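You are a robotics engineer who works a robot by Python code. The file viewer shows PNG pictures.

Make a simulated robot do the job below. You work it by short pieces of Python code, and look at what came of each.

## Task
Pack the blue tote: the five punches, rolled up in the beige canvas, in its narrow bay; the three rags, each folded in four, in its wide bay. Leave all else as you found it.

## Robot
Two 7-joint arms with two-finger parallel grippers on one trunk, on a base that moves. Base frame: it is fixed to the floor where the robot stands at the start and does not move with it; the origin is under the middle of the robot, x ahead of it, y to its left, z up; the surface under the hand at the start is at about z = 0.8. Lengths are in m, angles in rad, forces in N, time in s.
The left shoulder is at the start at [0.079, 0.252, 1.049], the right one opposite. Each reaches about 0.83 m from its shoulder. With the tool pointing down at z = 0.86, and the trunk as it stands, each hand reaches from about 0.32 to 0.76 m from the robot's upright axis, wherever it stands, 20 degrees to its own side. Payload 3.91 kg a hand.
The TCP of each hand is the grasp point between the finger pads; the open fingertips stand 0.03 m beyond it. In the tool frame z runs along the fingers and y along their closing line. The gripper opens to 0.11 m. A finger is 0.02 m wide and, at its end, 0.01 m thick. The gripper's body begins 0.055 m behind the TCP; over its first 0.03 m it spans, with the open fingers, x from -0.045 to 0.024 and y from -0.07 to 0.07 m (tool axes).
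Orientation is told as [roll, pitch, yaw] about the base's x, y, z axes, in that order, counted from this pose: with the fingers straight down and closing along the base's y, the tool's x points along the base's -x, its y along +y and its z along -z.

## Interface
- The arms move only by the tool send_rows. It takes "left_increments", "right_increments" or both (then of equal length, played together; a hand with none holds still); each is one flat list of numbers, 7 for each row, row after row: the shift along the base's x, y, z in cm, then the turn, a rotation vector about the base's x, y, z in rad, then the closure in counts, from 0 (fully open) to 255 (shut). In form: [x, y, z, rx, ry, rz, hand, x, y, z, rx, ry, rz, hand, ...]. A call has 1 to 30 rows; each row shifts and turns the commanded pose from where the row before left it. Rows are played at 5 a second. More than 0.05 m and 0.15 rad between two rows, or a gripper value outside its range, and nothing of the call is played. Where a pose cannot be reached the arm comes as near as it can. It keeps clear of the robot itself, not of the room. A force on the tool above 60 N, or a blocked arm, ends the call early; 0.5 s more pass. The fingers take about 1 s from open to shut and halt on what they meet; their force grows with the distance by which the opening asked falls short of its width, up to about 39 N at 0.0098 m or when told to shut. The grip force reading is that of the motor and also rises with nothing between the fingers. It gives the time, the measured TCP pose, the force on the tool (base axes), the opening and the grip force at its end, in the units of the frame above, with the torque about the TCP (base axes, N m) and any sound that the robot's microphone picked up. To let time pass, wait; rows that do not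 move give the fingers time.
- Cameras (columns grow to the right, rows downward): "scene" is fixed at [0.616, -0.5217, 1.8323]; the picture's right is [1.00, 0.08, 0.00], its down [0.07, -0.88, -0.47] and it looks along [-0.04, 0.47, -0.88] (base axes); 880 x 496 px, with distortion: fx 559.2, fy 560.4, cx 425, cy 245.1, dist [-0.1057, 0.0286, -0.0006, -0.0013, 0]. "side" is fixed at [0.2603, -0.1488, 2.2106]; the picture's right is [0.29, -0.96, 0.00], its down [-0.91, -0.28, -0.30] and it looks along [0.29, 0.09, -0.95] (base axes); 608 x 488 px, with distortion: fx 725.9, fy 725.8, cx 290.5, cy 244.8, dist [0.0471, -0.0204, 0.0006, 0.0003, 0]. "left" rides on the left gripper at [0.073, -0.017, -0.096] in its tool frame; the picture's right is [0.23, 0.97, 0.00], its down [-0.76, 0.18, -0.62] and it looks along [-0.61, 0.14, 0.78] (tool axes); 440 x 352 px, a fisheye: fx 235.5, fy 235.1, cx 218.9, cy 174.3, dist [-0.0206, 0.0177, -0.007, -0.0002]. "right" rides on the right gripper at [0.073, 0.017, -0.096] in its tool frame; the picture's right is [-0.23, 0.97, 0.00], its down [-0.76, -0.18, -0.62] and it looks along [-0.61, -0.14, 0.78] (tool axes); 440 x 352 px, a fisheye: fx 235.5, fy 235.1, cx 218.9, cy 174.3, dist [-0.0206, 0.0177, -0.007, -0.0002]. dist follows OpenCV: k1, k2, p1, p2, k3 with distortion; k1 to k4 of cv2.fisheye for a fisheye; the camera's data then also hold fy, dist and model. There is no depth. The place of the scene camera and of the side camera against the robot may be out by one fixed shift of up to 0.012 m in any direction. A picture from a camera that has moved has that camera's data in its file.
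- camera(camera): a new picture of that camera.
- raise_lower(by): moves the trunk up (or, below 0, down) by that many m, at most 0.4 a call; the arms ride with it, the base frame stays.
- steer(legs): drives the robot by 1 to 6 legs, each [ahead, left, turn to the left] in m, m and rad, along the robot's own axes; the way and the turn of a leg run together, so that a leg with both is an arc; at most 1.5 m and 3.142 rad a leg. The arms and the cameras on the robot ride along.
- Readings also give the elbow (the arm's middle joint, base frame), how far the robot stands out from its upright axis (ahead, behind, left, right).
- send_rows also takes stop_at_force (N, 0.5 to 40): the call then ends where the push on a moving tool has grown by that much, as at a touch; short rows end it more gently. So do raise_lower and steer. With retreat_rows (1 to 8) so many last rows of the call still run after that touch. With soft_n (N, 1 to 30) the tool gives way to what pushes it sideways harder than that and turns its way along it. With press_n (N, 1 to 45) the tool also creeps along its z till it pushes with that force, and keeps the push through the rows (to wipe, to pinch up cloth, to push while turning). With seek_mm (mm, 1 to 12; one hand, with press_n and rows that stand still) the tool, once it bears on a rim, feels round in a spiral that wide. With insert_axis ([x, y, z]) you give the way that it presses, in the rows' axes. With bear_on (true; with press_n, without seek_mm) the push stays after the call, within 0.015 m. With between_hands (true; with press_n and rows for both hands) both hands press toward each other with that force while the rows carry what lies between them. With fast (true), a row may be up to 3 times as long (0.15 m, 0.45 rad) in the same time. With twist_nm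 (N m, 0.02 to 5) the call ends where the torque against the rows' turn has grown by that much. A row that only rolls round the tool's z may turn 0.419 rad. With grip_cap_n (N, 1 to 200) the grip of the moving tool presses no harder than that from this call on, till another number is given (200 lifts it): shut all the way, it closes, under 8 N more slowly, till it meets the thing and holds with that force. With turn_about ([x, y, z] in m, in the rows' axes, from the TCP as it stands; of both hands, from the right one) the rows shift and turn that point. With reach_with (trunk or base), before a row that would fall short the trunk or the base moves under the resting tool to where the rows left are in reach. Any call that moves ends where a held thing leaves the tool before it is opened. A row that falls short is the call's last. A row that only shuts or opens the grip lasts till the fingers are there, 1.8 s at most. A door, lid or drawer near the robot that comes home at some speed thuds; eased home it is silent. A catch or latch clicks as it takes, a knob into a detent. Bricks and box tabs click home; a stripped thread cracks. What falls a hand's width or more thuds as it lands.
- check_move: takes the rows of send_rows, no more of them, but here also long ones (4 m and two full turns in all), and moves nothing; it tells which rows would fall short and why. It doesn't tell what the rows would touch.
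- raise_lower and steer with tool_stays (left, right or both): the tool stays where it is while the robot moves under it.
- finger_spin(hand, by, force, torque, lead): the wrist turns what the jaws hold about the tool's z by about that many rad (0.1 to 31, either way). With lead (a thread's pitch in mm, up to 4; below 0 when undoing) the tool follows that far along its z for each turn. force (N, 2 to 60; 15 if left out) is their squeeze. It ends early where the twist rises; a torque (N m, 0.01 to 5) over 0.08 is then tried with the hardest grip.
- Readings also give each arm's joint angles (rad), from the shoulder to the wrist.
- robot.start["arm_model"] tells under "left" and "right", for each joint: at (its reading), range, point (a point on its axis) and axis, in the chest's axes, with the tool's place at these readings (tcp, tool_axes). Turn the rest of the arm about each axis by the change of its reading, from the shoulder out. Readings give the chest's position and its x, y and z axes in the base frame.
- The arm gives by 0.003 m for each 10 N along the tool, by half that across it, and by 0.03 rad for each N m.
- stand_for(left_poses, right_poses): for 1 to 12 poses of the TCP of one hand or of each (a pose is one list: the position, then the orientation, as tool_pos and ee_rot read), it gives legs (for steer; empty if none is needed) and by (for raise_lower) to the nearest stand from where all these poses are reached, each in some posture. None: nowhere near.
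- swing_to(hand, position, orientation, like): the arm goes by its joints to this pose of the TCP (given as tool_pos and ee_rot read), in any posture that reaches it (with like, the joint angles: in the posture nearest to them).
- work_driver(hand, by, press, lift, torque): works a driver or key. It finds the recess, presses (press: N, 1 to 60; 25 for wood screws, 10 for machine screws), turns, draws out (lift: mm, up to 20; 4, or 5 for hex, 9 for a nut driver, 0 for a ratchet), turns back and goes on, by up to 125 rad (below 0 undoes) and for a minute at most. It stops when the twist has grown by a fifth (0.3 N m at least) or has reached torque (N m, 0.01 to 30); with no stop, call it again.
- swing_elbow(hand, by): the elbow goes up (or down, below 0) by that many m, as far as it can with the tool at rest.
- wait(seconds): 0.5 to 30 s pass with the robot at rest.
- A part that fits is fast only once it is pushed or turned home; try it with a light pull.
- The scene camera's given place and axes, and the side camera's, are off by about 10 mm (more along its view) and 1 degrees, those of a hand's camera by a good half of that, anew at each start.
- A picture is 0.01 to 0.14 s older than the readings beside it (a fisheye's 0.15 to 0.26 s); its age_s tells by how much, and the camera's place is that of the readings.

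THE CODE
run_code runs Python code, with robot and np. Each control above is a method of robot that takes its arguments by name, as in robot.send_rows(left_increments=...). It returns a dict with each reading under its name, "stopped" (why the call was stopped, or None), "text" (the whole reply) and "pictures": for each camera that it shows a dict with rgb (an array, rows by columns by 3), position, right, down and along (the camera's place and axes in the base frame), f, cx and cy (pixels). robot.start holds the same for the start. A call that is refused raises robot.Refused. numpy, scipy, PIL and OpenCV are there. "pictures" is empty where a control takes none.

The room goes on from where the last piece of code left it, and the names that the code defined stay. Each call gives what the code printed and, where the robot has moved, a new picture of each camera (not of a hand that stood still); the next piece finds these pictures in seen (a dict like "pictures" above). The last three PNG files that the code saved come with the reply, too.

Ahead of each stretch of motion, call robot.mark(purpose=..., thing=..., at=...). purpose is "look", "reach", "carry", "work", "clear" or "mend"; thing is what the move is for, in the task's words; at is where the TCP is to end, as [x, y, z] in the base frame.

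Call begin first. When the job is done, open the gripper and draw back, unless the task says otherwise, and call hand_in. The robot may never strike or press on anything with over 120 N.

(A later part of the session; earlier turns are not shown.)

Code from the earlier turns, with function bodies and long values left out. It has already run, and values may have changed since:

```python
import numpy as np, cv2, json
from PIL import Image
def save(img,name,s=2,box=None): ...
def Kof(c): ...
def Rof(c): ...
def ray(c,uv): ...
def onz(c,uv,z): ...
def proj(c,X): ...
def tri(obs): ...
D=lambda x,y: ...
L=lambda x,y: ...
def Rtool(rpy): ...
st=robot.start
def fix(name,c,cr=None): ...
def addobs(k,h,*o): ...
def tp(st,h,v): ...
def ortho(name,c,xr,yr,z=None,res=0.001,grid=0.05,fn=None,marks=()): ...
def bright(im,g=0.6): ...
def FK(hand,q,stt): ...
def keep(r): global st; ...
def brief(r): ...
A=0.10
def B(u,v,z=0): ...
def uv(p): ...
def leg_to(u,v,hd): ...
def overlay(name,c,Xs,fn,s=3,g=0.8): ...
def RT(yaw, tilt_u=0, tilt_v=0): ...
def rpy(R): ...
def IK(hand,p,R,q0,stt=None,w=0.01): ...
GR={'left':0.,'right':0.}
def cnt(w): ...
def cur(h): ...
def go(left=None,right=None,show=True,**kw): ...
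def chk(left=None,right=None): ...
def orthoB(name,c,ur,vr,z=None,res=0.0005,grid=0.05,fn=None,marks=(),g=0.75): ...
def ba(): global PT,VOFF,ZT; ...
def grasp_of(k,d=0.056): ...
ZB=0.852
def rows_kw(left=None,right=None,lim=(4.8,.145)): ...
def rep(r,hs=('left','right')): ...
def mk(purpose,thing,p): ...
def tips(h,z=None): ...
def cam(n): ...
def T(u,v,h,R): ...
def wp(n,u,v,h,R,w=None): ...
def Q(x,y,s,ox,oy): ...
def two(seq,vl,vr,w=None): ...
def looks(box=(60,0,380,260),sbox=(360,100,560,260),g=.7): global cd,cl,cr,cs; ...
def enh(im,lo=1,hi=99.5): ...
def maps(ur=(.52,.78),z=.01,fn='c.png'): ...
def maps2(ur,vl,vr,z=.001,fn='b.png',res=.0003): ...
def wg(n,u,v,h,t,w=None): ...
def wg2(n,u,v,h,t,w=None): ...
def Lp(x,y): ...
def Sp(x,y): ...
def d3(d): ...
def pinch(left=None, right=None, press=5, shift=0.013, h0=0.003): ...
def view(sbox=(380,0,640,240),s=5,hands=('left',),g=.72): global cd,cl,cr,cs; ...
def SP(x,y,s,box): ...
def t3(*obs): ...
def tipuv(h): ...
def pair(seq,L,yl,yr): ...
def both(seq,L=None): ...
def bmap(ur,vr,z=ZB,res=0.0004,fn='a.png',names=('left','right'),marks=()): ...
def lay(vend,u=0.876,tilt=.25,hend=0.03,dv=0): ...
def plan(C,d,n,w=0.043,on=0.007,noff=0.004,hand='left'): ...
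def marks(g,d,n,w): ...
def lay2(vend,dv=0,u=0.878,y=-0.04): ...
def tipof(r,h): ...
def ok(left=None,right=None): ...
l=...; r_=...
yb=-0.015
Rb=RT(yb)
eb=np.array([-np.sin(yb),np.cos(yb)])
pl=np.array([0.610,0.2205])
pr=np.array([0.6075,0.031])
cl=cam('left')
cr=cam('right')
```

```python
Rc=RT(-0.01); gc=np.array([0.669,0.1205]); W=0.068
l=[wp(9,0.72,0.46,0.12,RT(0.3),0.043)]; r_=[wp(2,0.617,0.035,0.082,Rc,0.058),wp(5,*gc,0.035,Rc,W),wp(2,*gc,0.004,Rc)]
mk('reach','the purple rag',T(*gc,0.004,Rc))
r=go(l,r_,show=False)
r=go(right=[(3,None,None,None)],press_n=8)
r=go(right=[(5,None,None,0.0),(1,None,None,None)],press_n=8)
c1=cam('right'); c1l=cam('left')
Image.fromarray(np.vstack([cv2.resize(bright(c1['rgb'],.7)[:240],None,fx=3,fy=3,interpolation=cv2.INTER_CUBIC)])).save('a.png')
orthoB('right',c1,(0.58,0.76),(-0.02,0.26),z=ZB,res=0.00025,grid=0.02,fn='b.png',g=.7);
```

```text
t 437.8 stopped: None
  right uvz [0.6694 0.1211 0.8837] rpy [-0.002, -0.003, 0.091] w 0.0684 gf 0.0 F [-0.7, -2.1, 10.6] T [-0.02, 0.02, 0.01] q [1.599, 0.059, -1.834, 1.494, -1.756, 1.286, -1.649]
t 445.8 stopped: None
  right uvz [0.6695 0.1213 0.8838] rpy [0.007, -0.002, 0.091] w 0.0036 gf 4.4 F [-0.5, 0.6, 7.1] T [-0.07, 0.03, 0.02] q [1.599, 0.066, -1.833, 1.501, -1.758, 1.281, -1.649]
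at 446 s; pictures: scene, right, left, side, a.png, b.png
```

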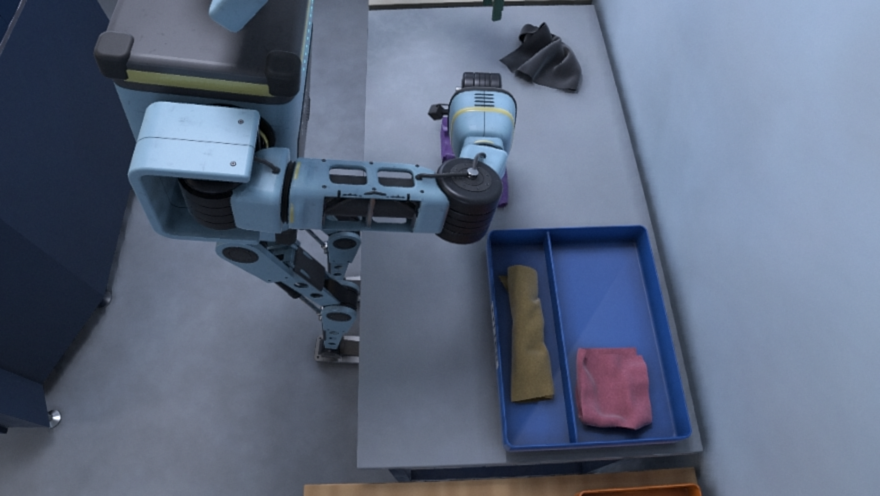

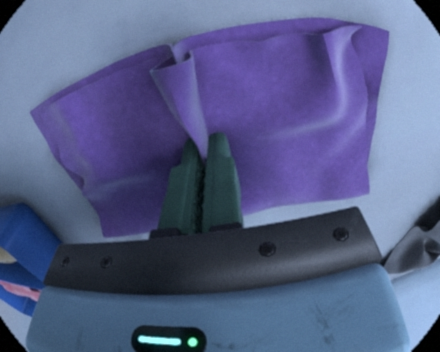

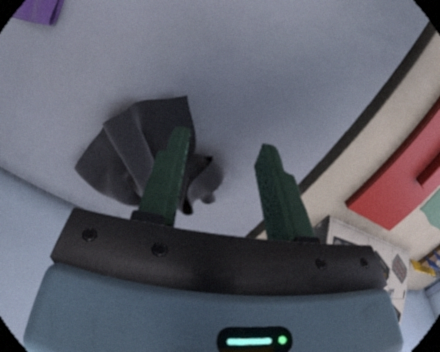

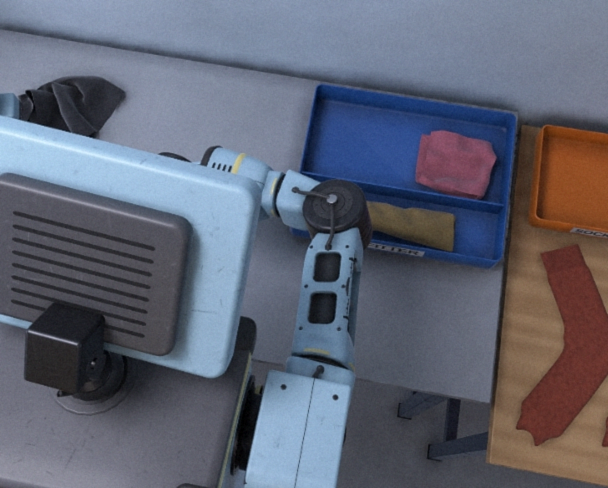

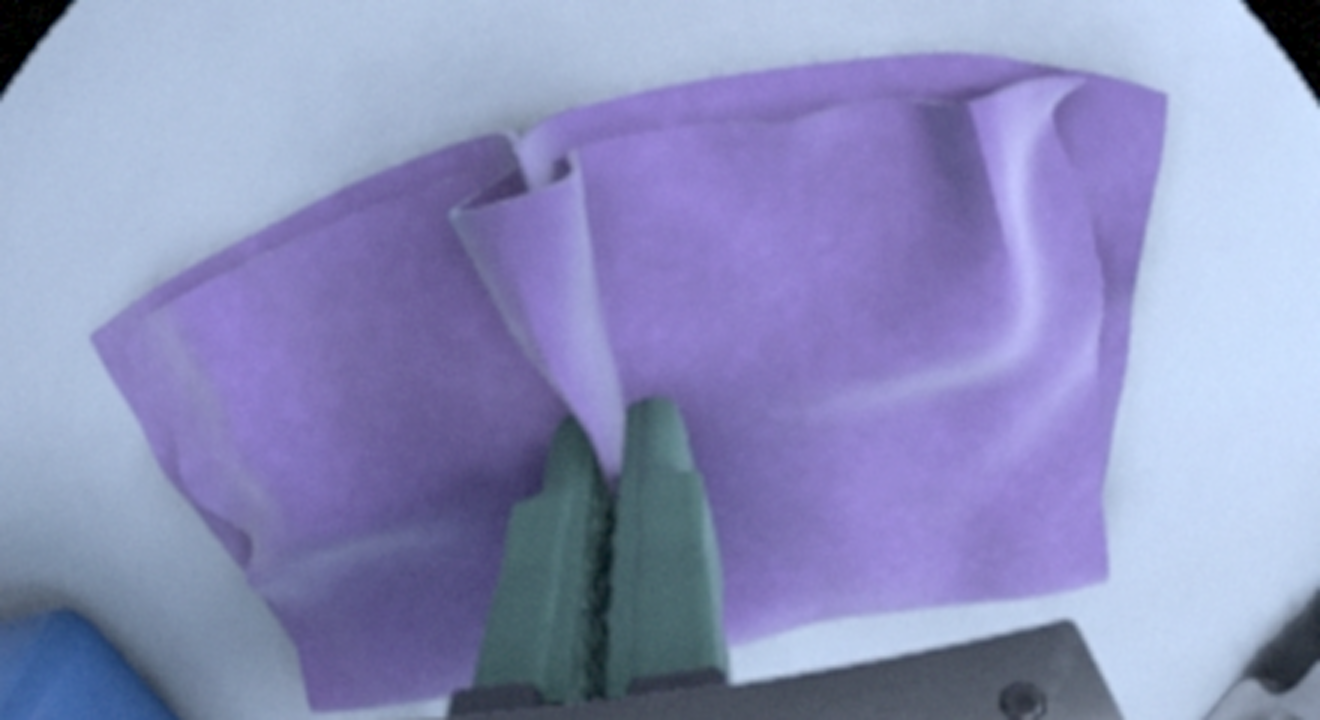

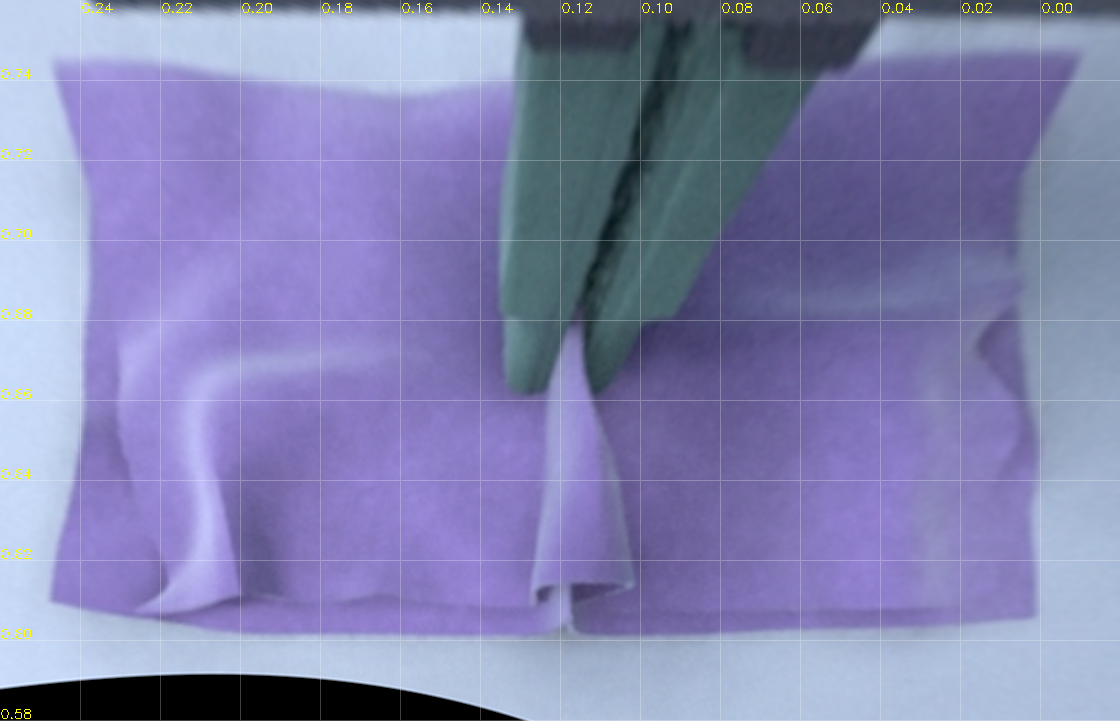

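```python
print(st['text'][-600:]); print(GR)
mk('work','the purple rag',cur('right')[0])
r=go(right=[(2,None,None,0.0)])
print(r['text'][-300:])
```

```text
-0.002, 0.091]
right_wrist_force: [-0.5, 0.6, 7.1]
right_mean force: [-0.36, 0.32, 7.94]
right_ft_torque: [-0.07, 0.03, 0.02]
right_width: 0.0036
right_grasp_force: 4.4
right_joint angles: [1.599, 0.066, -1.833, 1.501, -1.758, 1.281, -1.649]
right_elbow: [0.628, -0.1079, 1.1648]
right joints allow a turn about the tool's z of: [5.236, -1.222]
trunk travel left (down, up): [-0.49, 0.024]
robot x, y, heading: [0.2551, 0.0998, 0.093]
stands out: [0.5, 0.28, 0.61, 0.32]
chest position: [0.2604, 0.103, 1.2424]
chest axes: [[0.9703, 0.0938, -0.2228], [-0.0962, 0.9954, 0.0], [0.2218, 0.0214, 0.9749]]
{'left': np.float64(155.0), 'right': np.float64(255.0)}
t 446.3 stopped: None
  right uvz [0.6695 0.1213 0.8838] rpy [0.007, -0.003, 0.091] w 0.0036 gf 4.5 F [-0.2, 0.9, 7.1] T [-0.06, 0.07, 0.02] q [1.599, 0.066, -1.833, 1.501, -1.758, 1.281, -1.649]
turn about the tool's z of: [5.236, -1.222]
trunk travel left (down, up): [-0.49, 0.024]
robot x, y, heading: [0.2551, 0.0998, 0.093]
stands out: [0.5, 0.28, 0.61, 0.32]
chest position: [0.2603, 0.1029, 1.2425]
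chest axes: [[0.9704, 0.0938, -0.2226], [-0.0962, 0.9954, 0.0], [0.2216, 0.0214, 0.9749]]
at 446 s; pictures: scene, side
```

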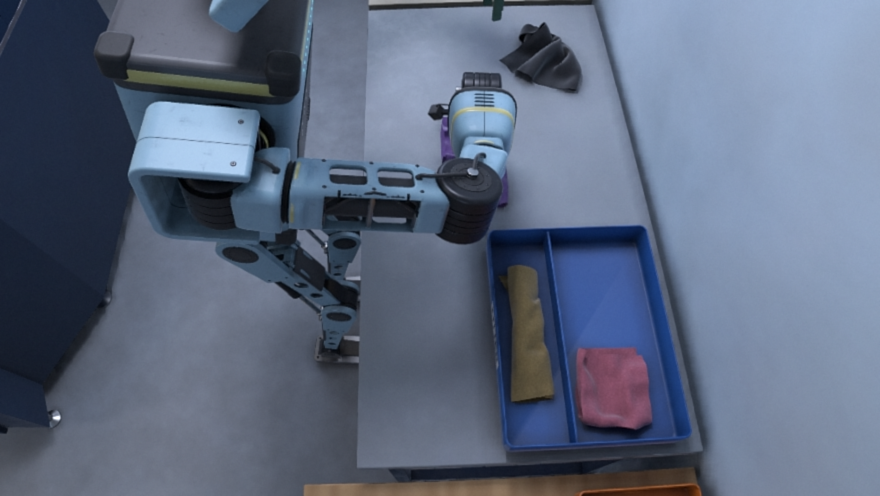

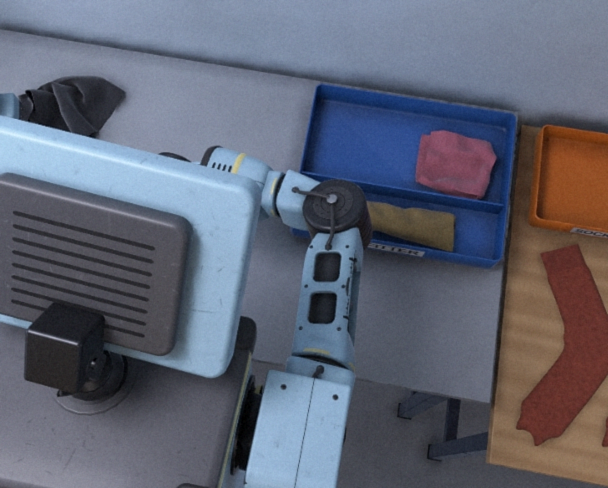

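```python
mk('work','the purple rag',T(*gc,0.002,Rc))
r=go(right=[wp(1,*gc,0.008,Rc,0.016),wp(3,*gc,0.011,Rc,0.056),wp(2,*gc,0.003,Rc,0.056)],show=False)
c0=cam('right')
r=go(right=[(3,None,None,None)],press_n=7,show=False)
r=go(right=[(4,None,None,0.0),(2,None,None,None)],press_n=7)
c1=cam('right')
Image.fromarray(np.vstack([cv2.resize(bright(c['rgb'],.7)[:240],None,fx=2.6,fy=2.6,interpolation=cv2.INTER_CUBIC) for c in (c0,c1)])).save('a.png')
orthoB('right',c1,(0.58,0.76),(-0.02,0.26),z=ZB,res=0.00025,grid=0.02,fn='b.png',g=.7);
```

```text
t 451.8 stopped: None
  right uvz [0.6692 0.1212 0.884 ] rpy [-0.009, 0.005, 0.092] w 0.0034 gf 38.9 F [-0.2, 0.5, 6.9] T [0.04, -0.01, 0.03] q [1.599, 0.058, -1.833, 1.487, -1.747, 1.297, -1.658]
at 452 s; pictures: scene, side, a.png, b.png
```

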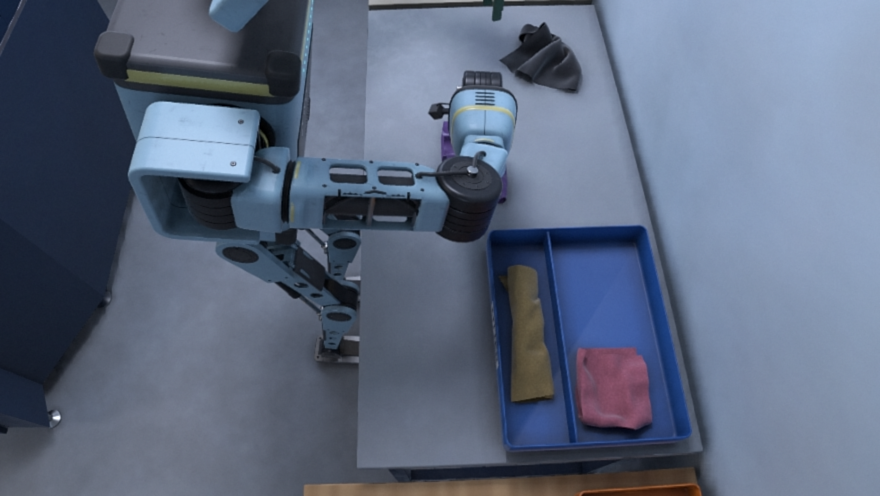

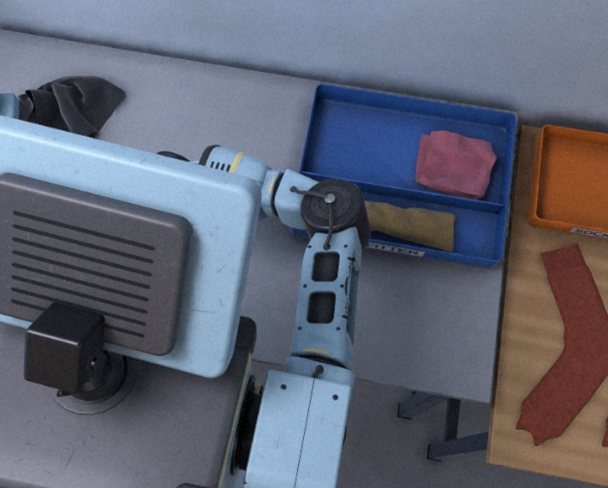

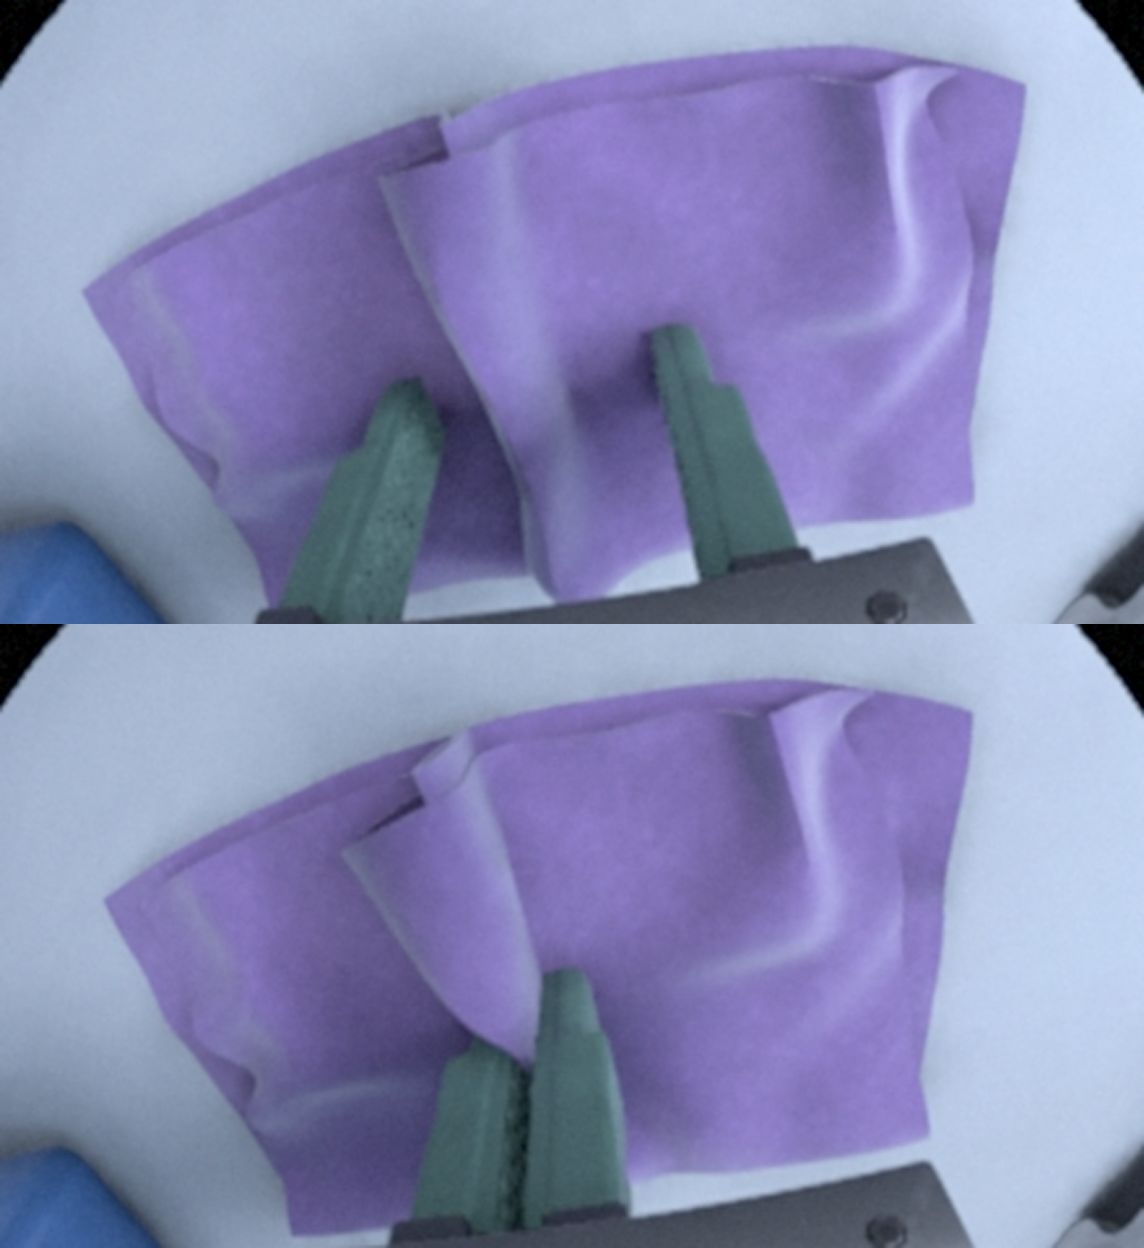

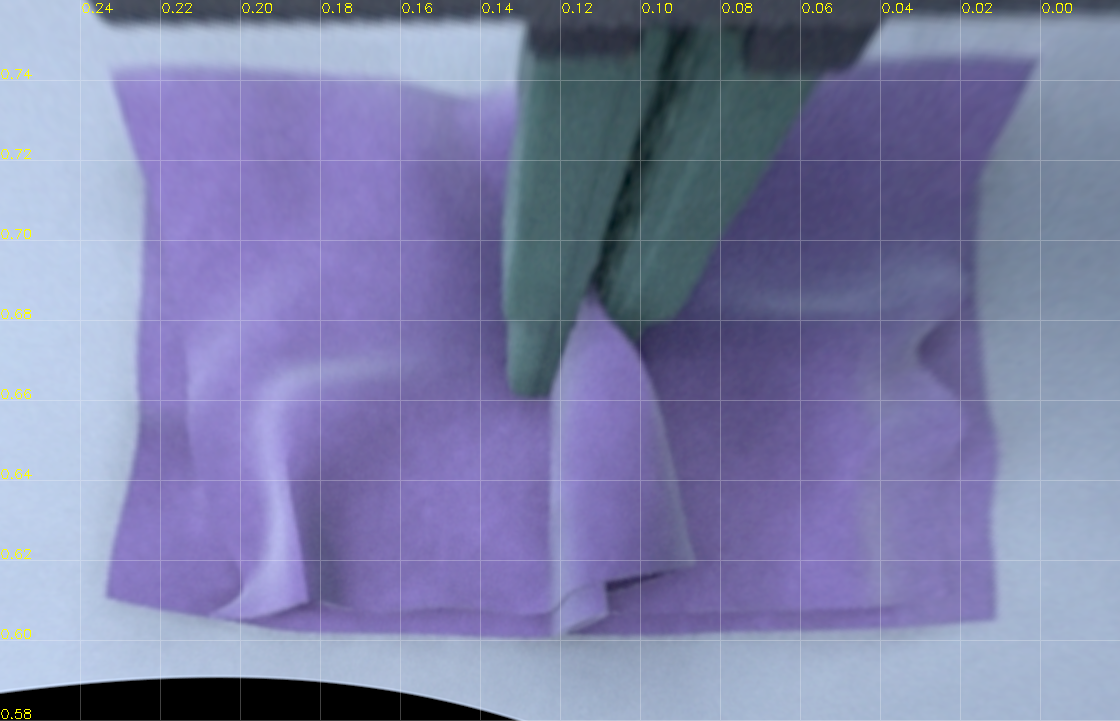

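```python
lift=[wp(3,*gc,0.06,Rc),wp(4,0.675,0.12,0.135,Rc),wp(5,0.85,0.075,0.18,RT(-0.04))]
if ok(right=lift+lay2(-0.312,dv=-0.083)):
    mk('work','the purple rag',lift[1][1]); r=go(right=lift)
cl=cam('left');cr=cam('right');cs=cam('scene');cd=cam('side')
save(bright(cr['rgb'],.7),'a.png',4,box=(70,0,370,220))
save(bright(cs['rgb'],.65),'b.png',6,box=(480,40,660,210))
save(bright(cd['rgb'],.65),'c.png',8,box=(130,40,290,180))
```

```text
t 454.9 stopped: None
  right uvz [0.8499 0.0739 1.0595] rpy [0.004, 0.002, 0.054] w 0.0031 gf 38.9 F [-0.4, 0.5, 0.0] T [-0.07, -0.03, 0.04] q [1.834, -0.045, -1.613, 0.782, -1.51, 1.566, -2.274]
at 455 s; pictures: scene, right, side, a.png, b.png, c.png
```

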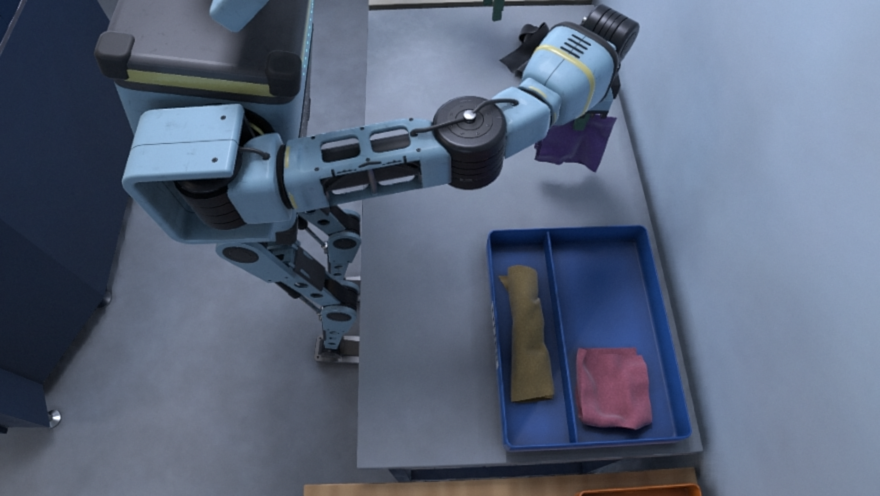

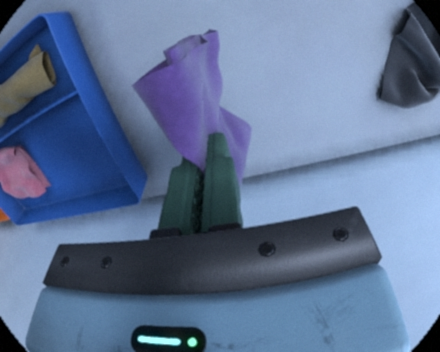

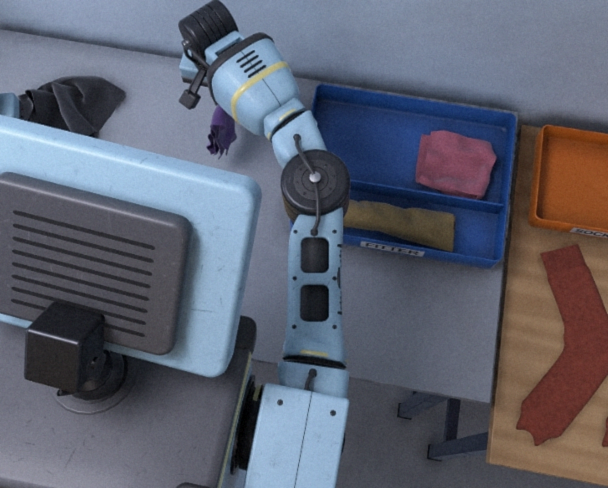

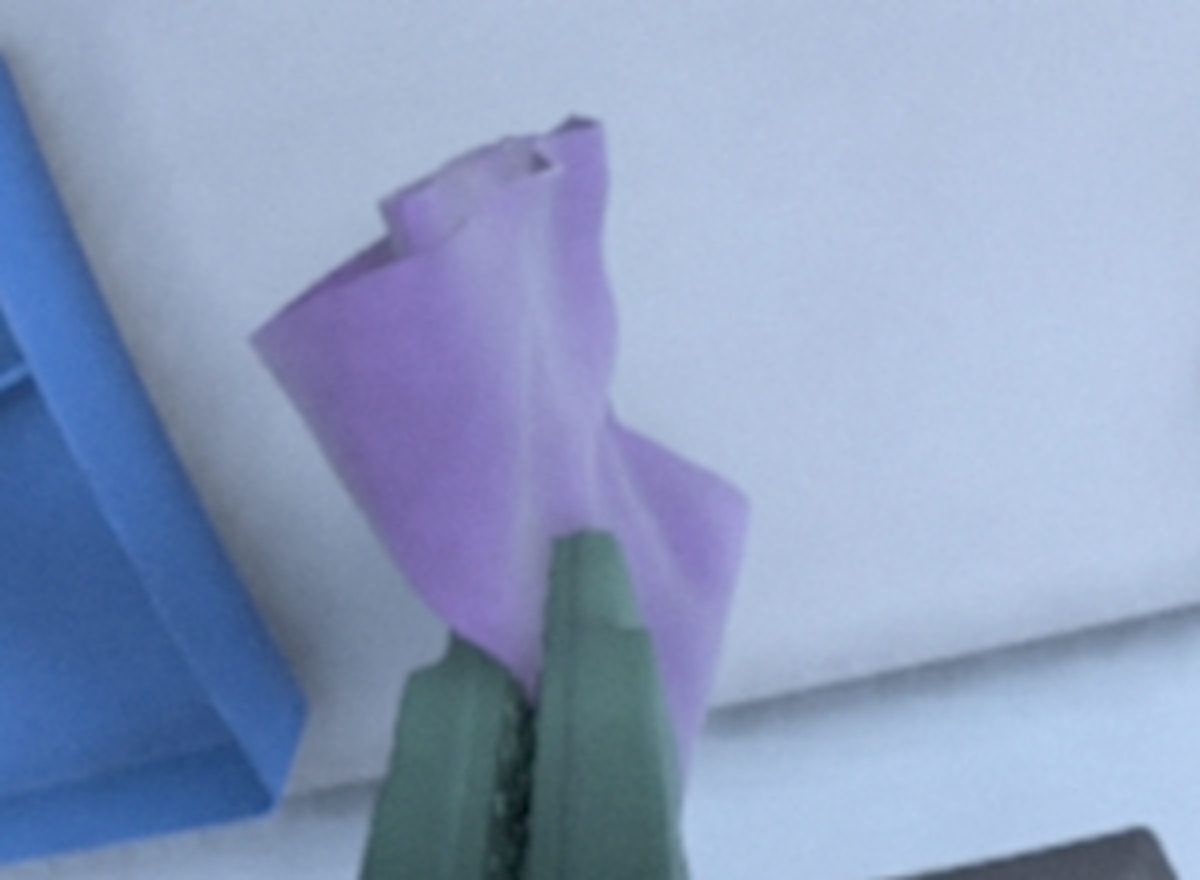

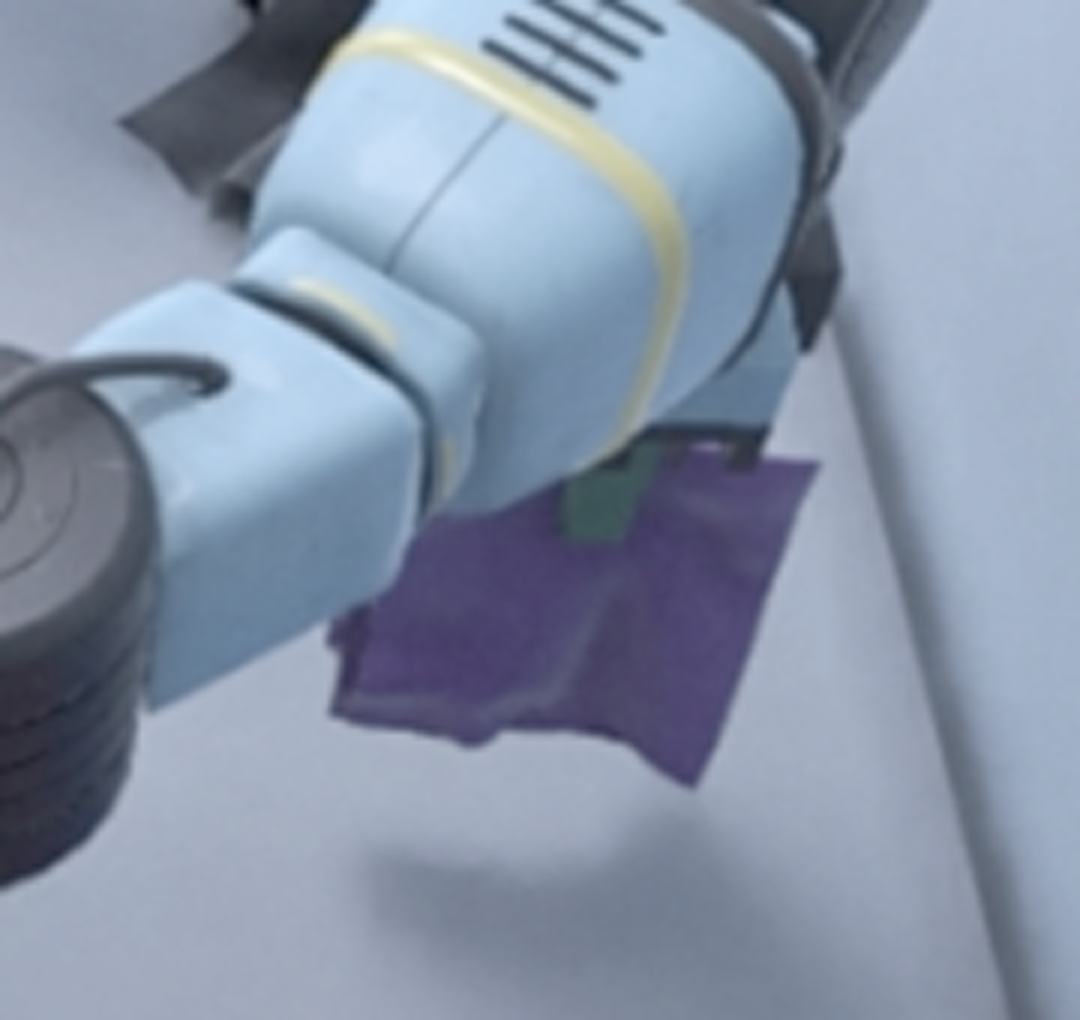

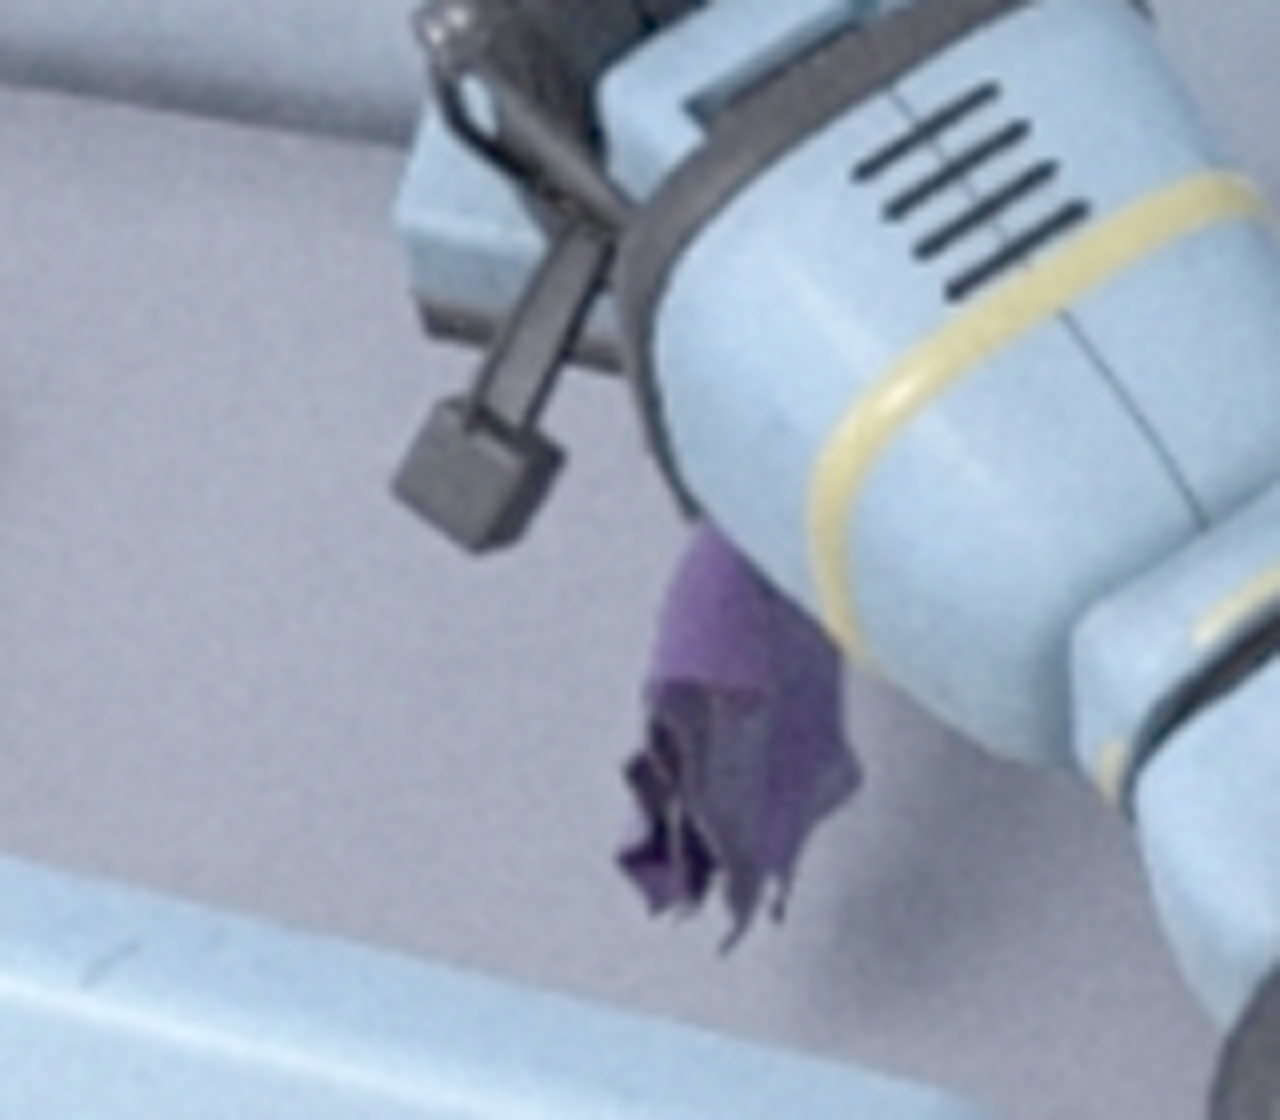

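```python
def lay3(vend,dv=0,u=0.882,y=-0.04,hend=0.027):
    return [wp(3,u,vend+0.175-dv,0.178,RT(y,0)),wp(2,u,vend+0.135-dv,0.118,RT(y,.08)),wp(2,u,vend+0.08-dv,0.075,RT(y,.18)),wp(4,u,vend-dv,hend,RT(y,.28))]
mk('carry','the purple rag',T(0.882,-0.30,0.027,RT(-.04,.28)))
r=keep(robot.steer(legs=[leg_to(0.268,-0.008,A)])); rep(r,['right'])
print(uv(np.r_[st['robot x, y, heading'][:2],0]),st['robot x, y, heading'])
if r['stopped'] is None and ok(right=lay3(-0.30)):
    r=go(right=lay3(-0.30))
cl=cam('left');cr=cam('right');cs=cam('scene');cd=cam('side')
save(bright(cd['rgb'],.7),'a.png',6,box=(300,80,520,230))
save(bright(cr['rgb'],.7),'c.png',3,box=(0,0,440,270))
```

```text
t 457.1 stopped: None
  right uvz [ 0.8538 -0.0025  1.0593] rpy [0.002, 0.002, 0.061] w 0.0031 gf 39.1 F [-0.3, 0.0, -0.2] T [-0.01, -0.02, 0.04] q [1.833, -0.045, -1.614, 0.785, -1.51, 1.564, -2.271]
[ 0.272  -0.0047  0.    ] [0.2711, 0.0225, 0.101]
t 460.6 stopped: None
  right uvz [ 0.8826 -0.3093  0.9075] rpy [0.283, 0.005, 0.061] w 0.0031 gf 38.7 F [-0.3, -0.1, 0.4] T [-0.05, -0.03, 0.01] q [1.52, 0.552, -1.496, 0.787, -1.405, 1.293, -2.929]
at 461 s; pictures: scene, right, left, side, a.png, c.png
```

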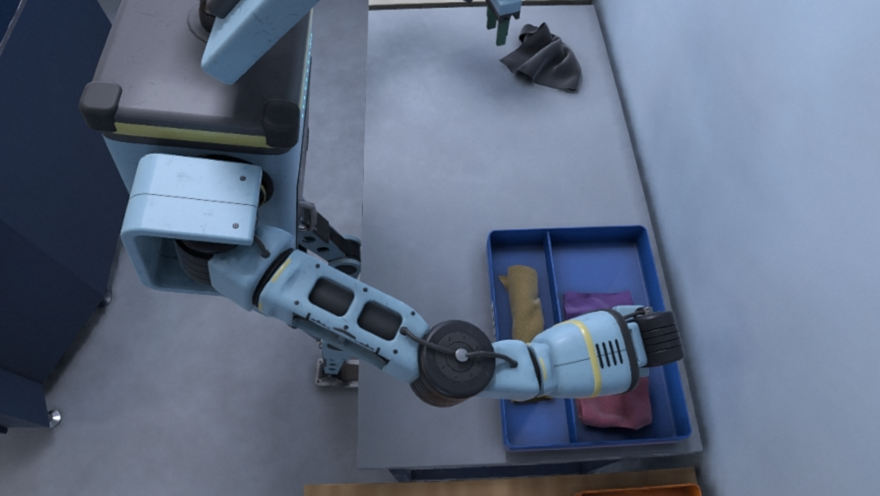

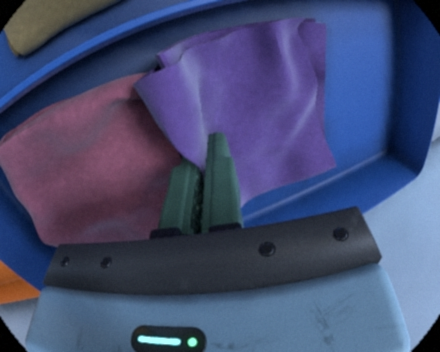

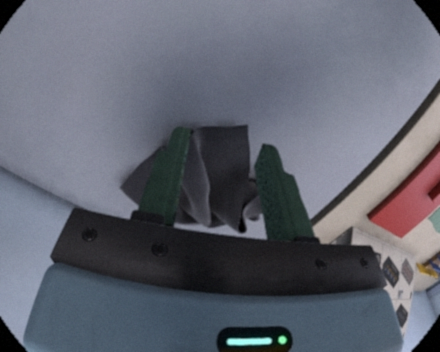

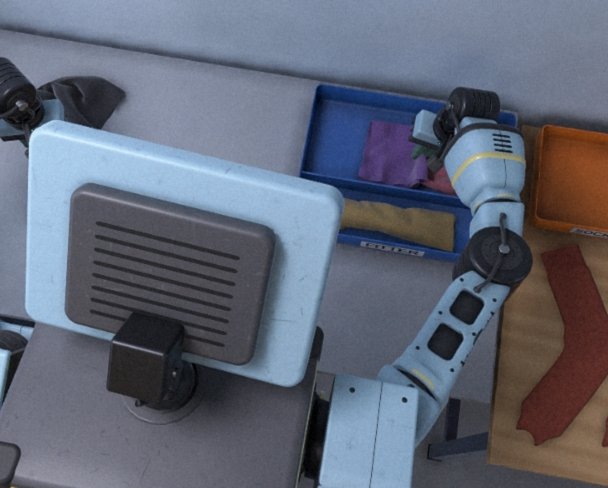

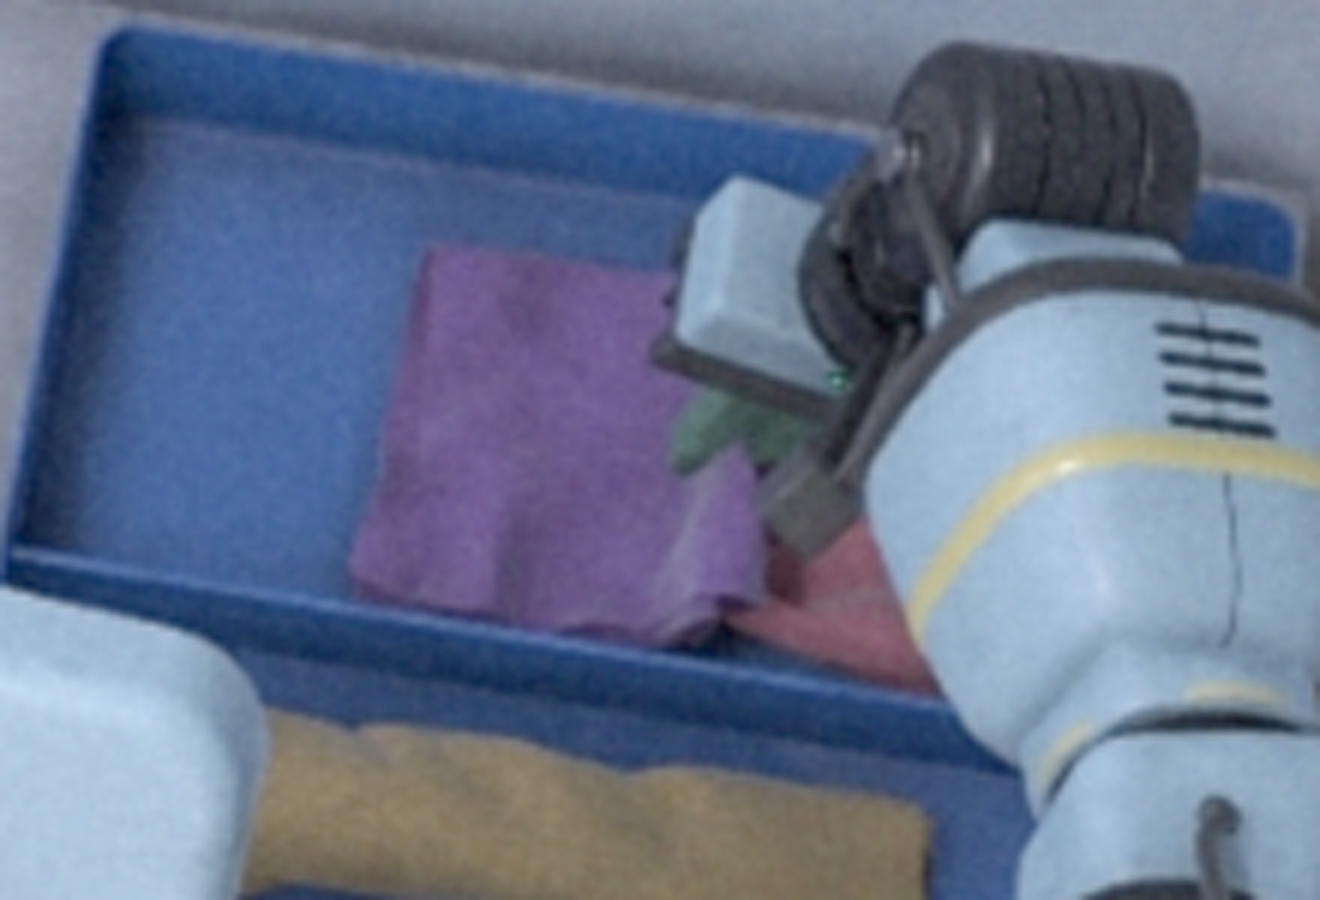

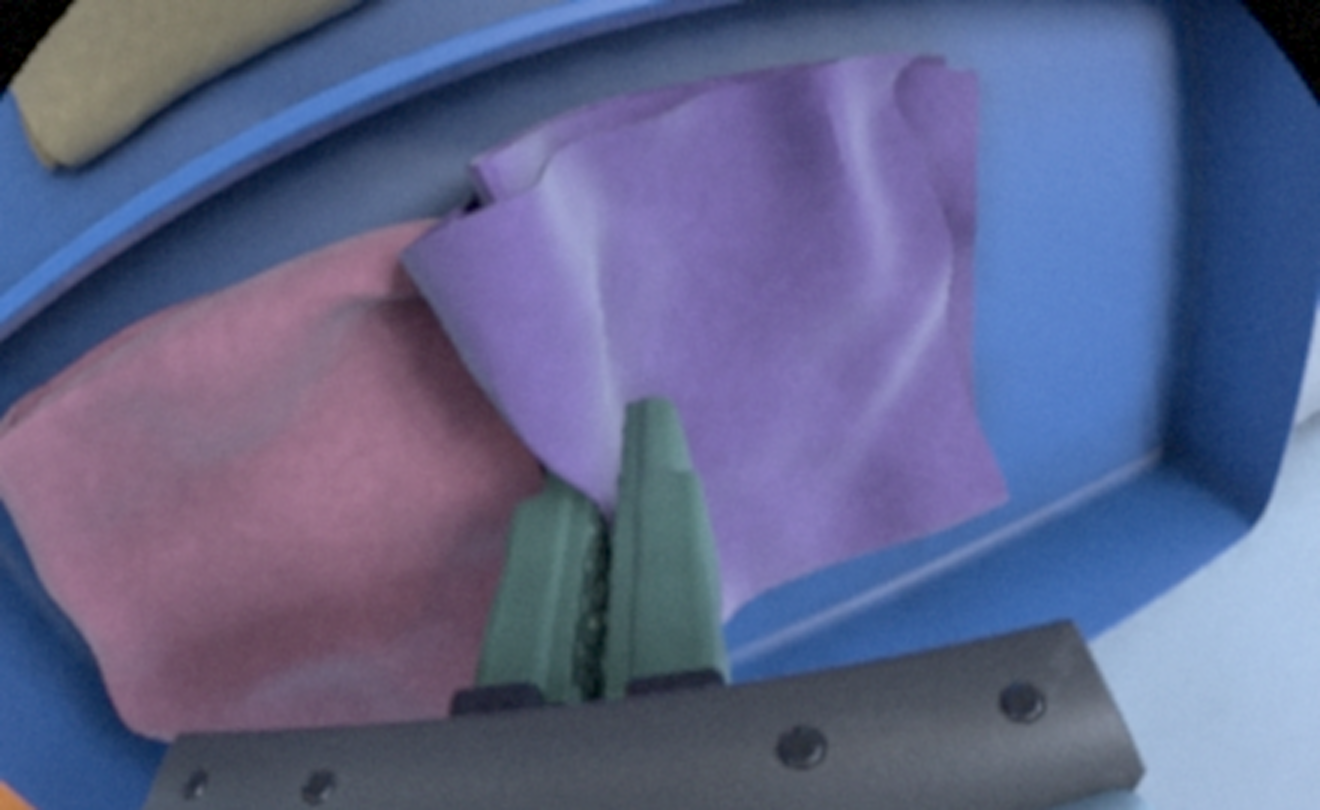

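```python
Re=RT(-0.10,0.26)
p2=[wp(3,0.882,-0.312,0.026,Re,0.026),wp(2,0.881,-0.328,0.042,Re,0.028),wp(2,0.878,-0.338,0.085,RT(-0.15,0.2),0.03),wp(4,0.82,-0.27,0.14,RT(-0.2),0.043)]
if ok(right=p2):
    mk('clear','the purple rag',p2[-1][1]); r=go(right=p2)
cl=cam('left');cr=cam('right');cs=cam('scene');cd=cam('side')
save(bright(cr['rgb'],.7),'c.png',3,box=(0,0,440,300))
save(bright(cl['rgb'],.55),'a.png',7,box=(110,100,290,250))
Image.fromarray(np.vstack([cv2.resize(bright(cs['rgb'],.6)[10:105,485:605],None,fx=8,fy=8,interpolation=cv2.INTER_CUBIC),cv2.resize(bright(cd['rgb'],.6)[65:145,10:130],None,fx=8,fy=8,interpolation=cv2.INTER_CUBIC)])).save('b.png')
```

```text
t 465.5 stopped: None
  right uvz [ 0.8196 -0.2701  1.0219] rpy [-0.005, 0.002, -0.098] w 0.0432 gf 0.1 F [-0.5, -0.3, 0.3] T [0.04, -0.05, 0.01] q [1.782, 0.698, -1.63, 1.41, -1.571, 1.51, -2.227]
at 465 s; pictures: scene, right, side, c.png, a.png, b.png
```

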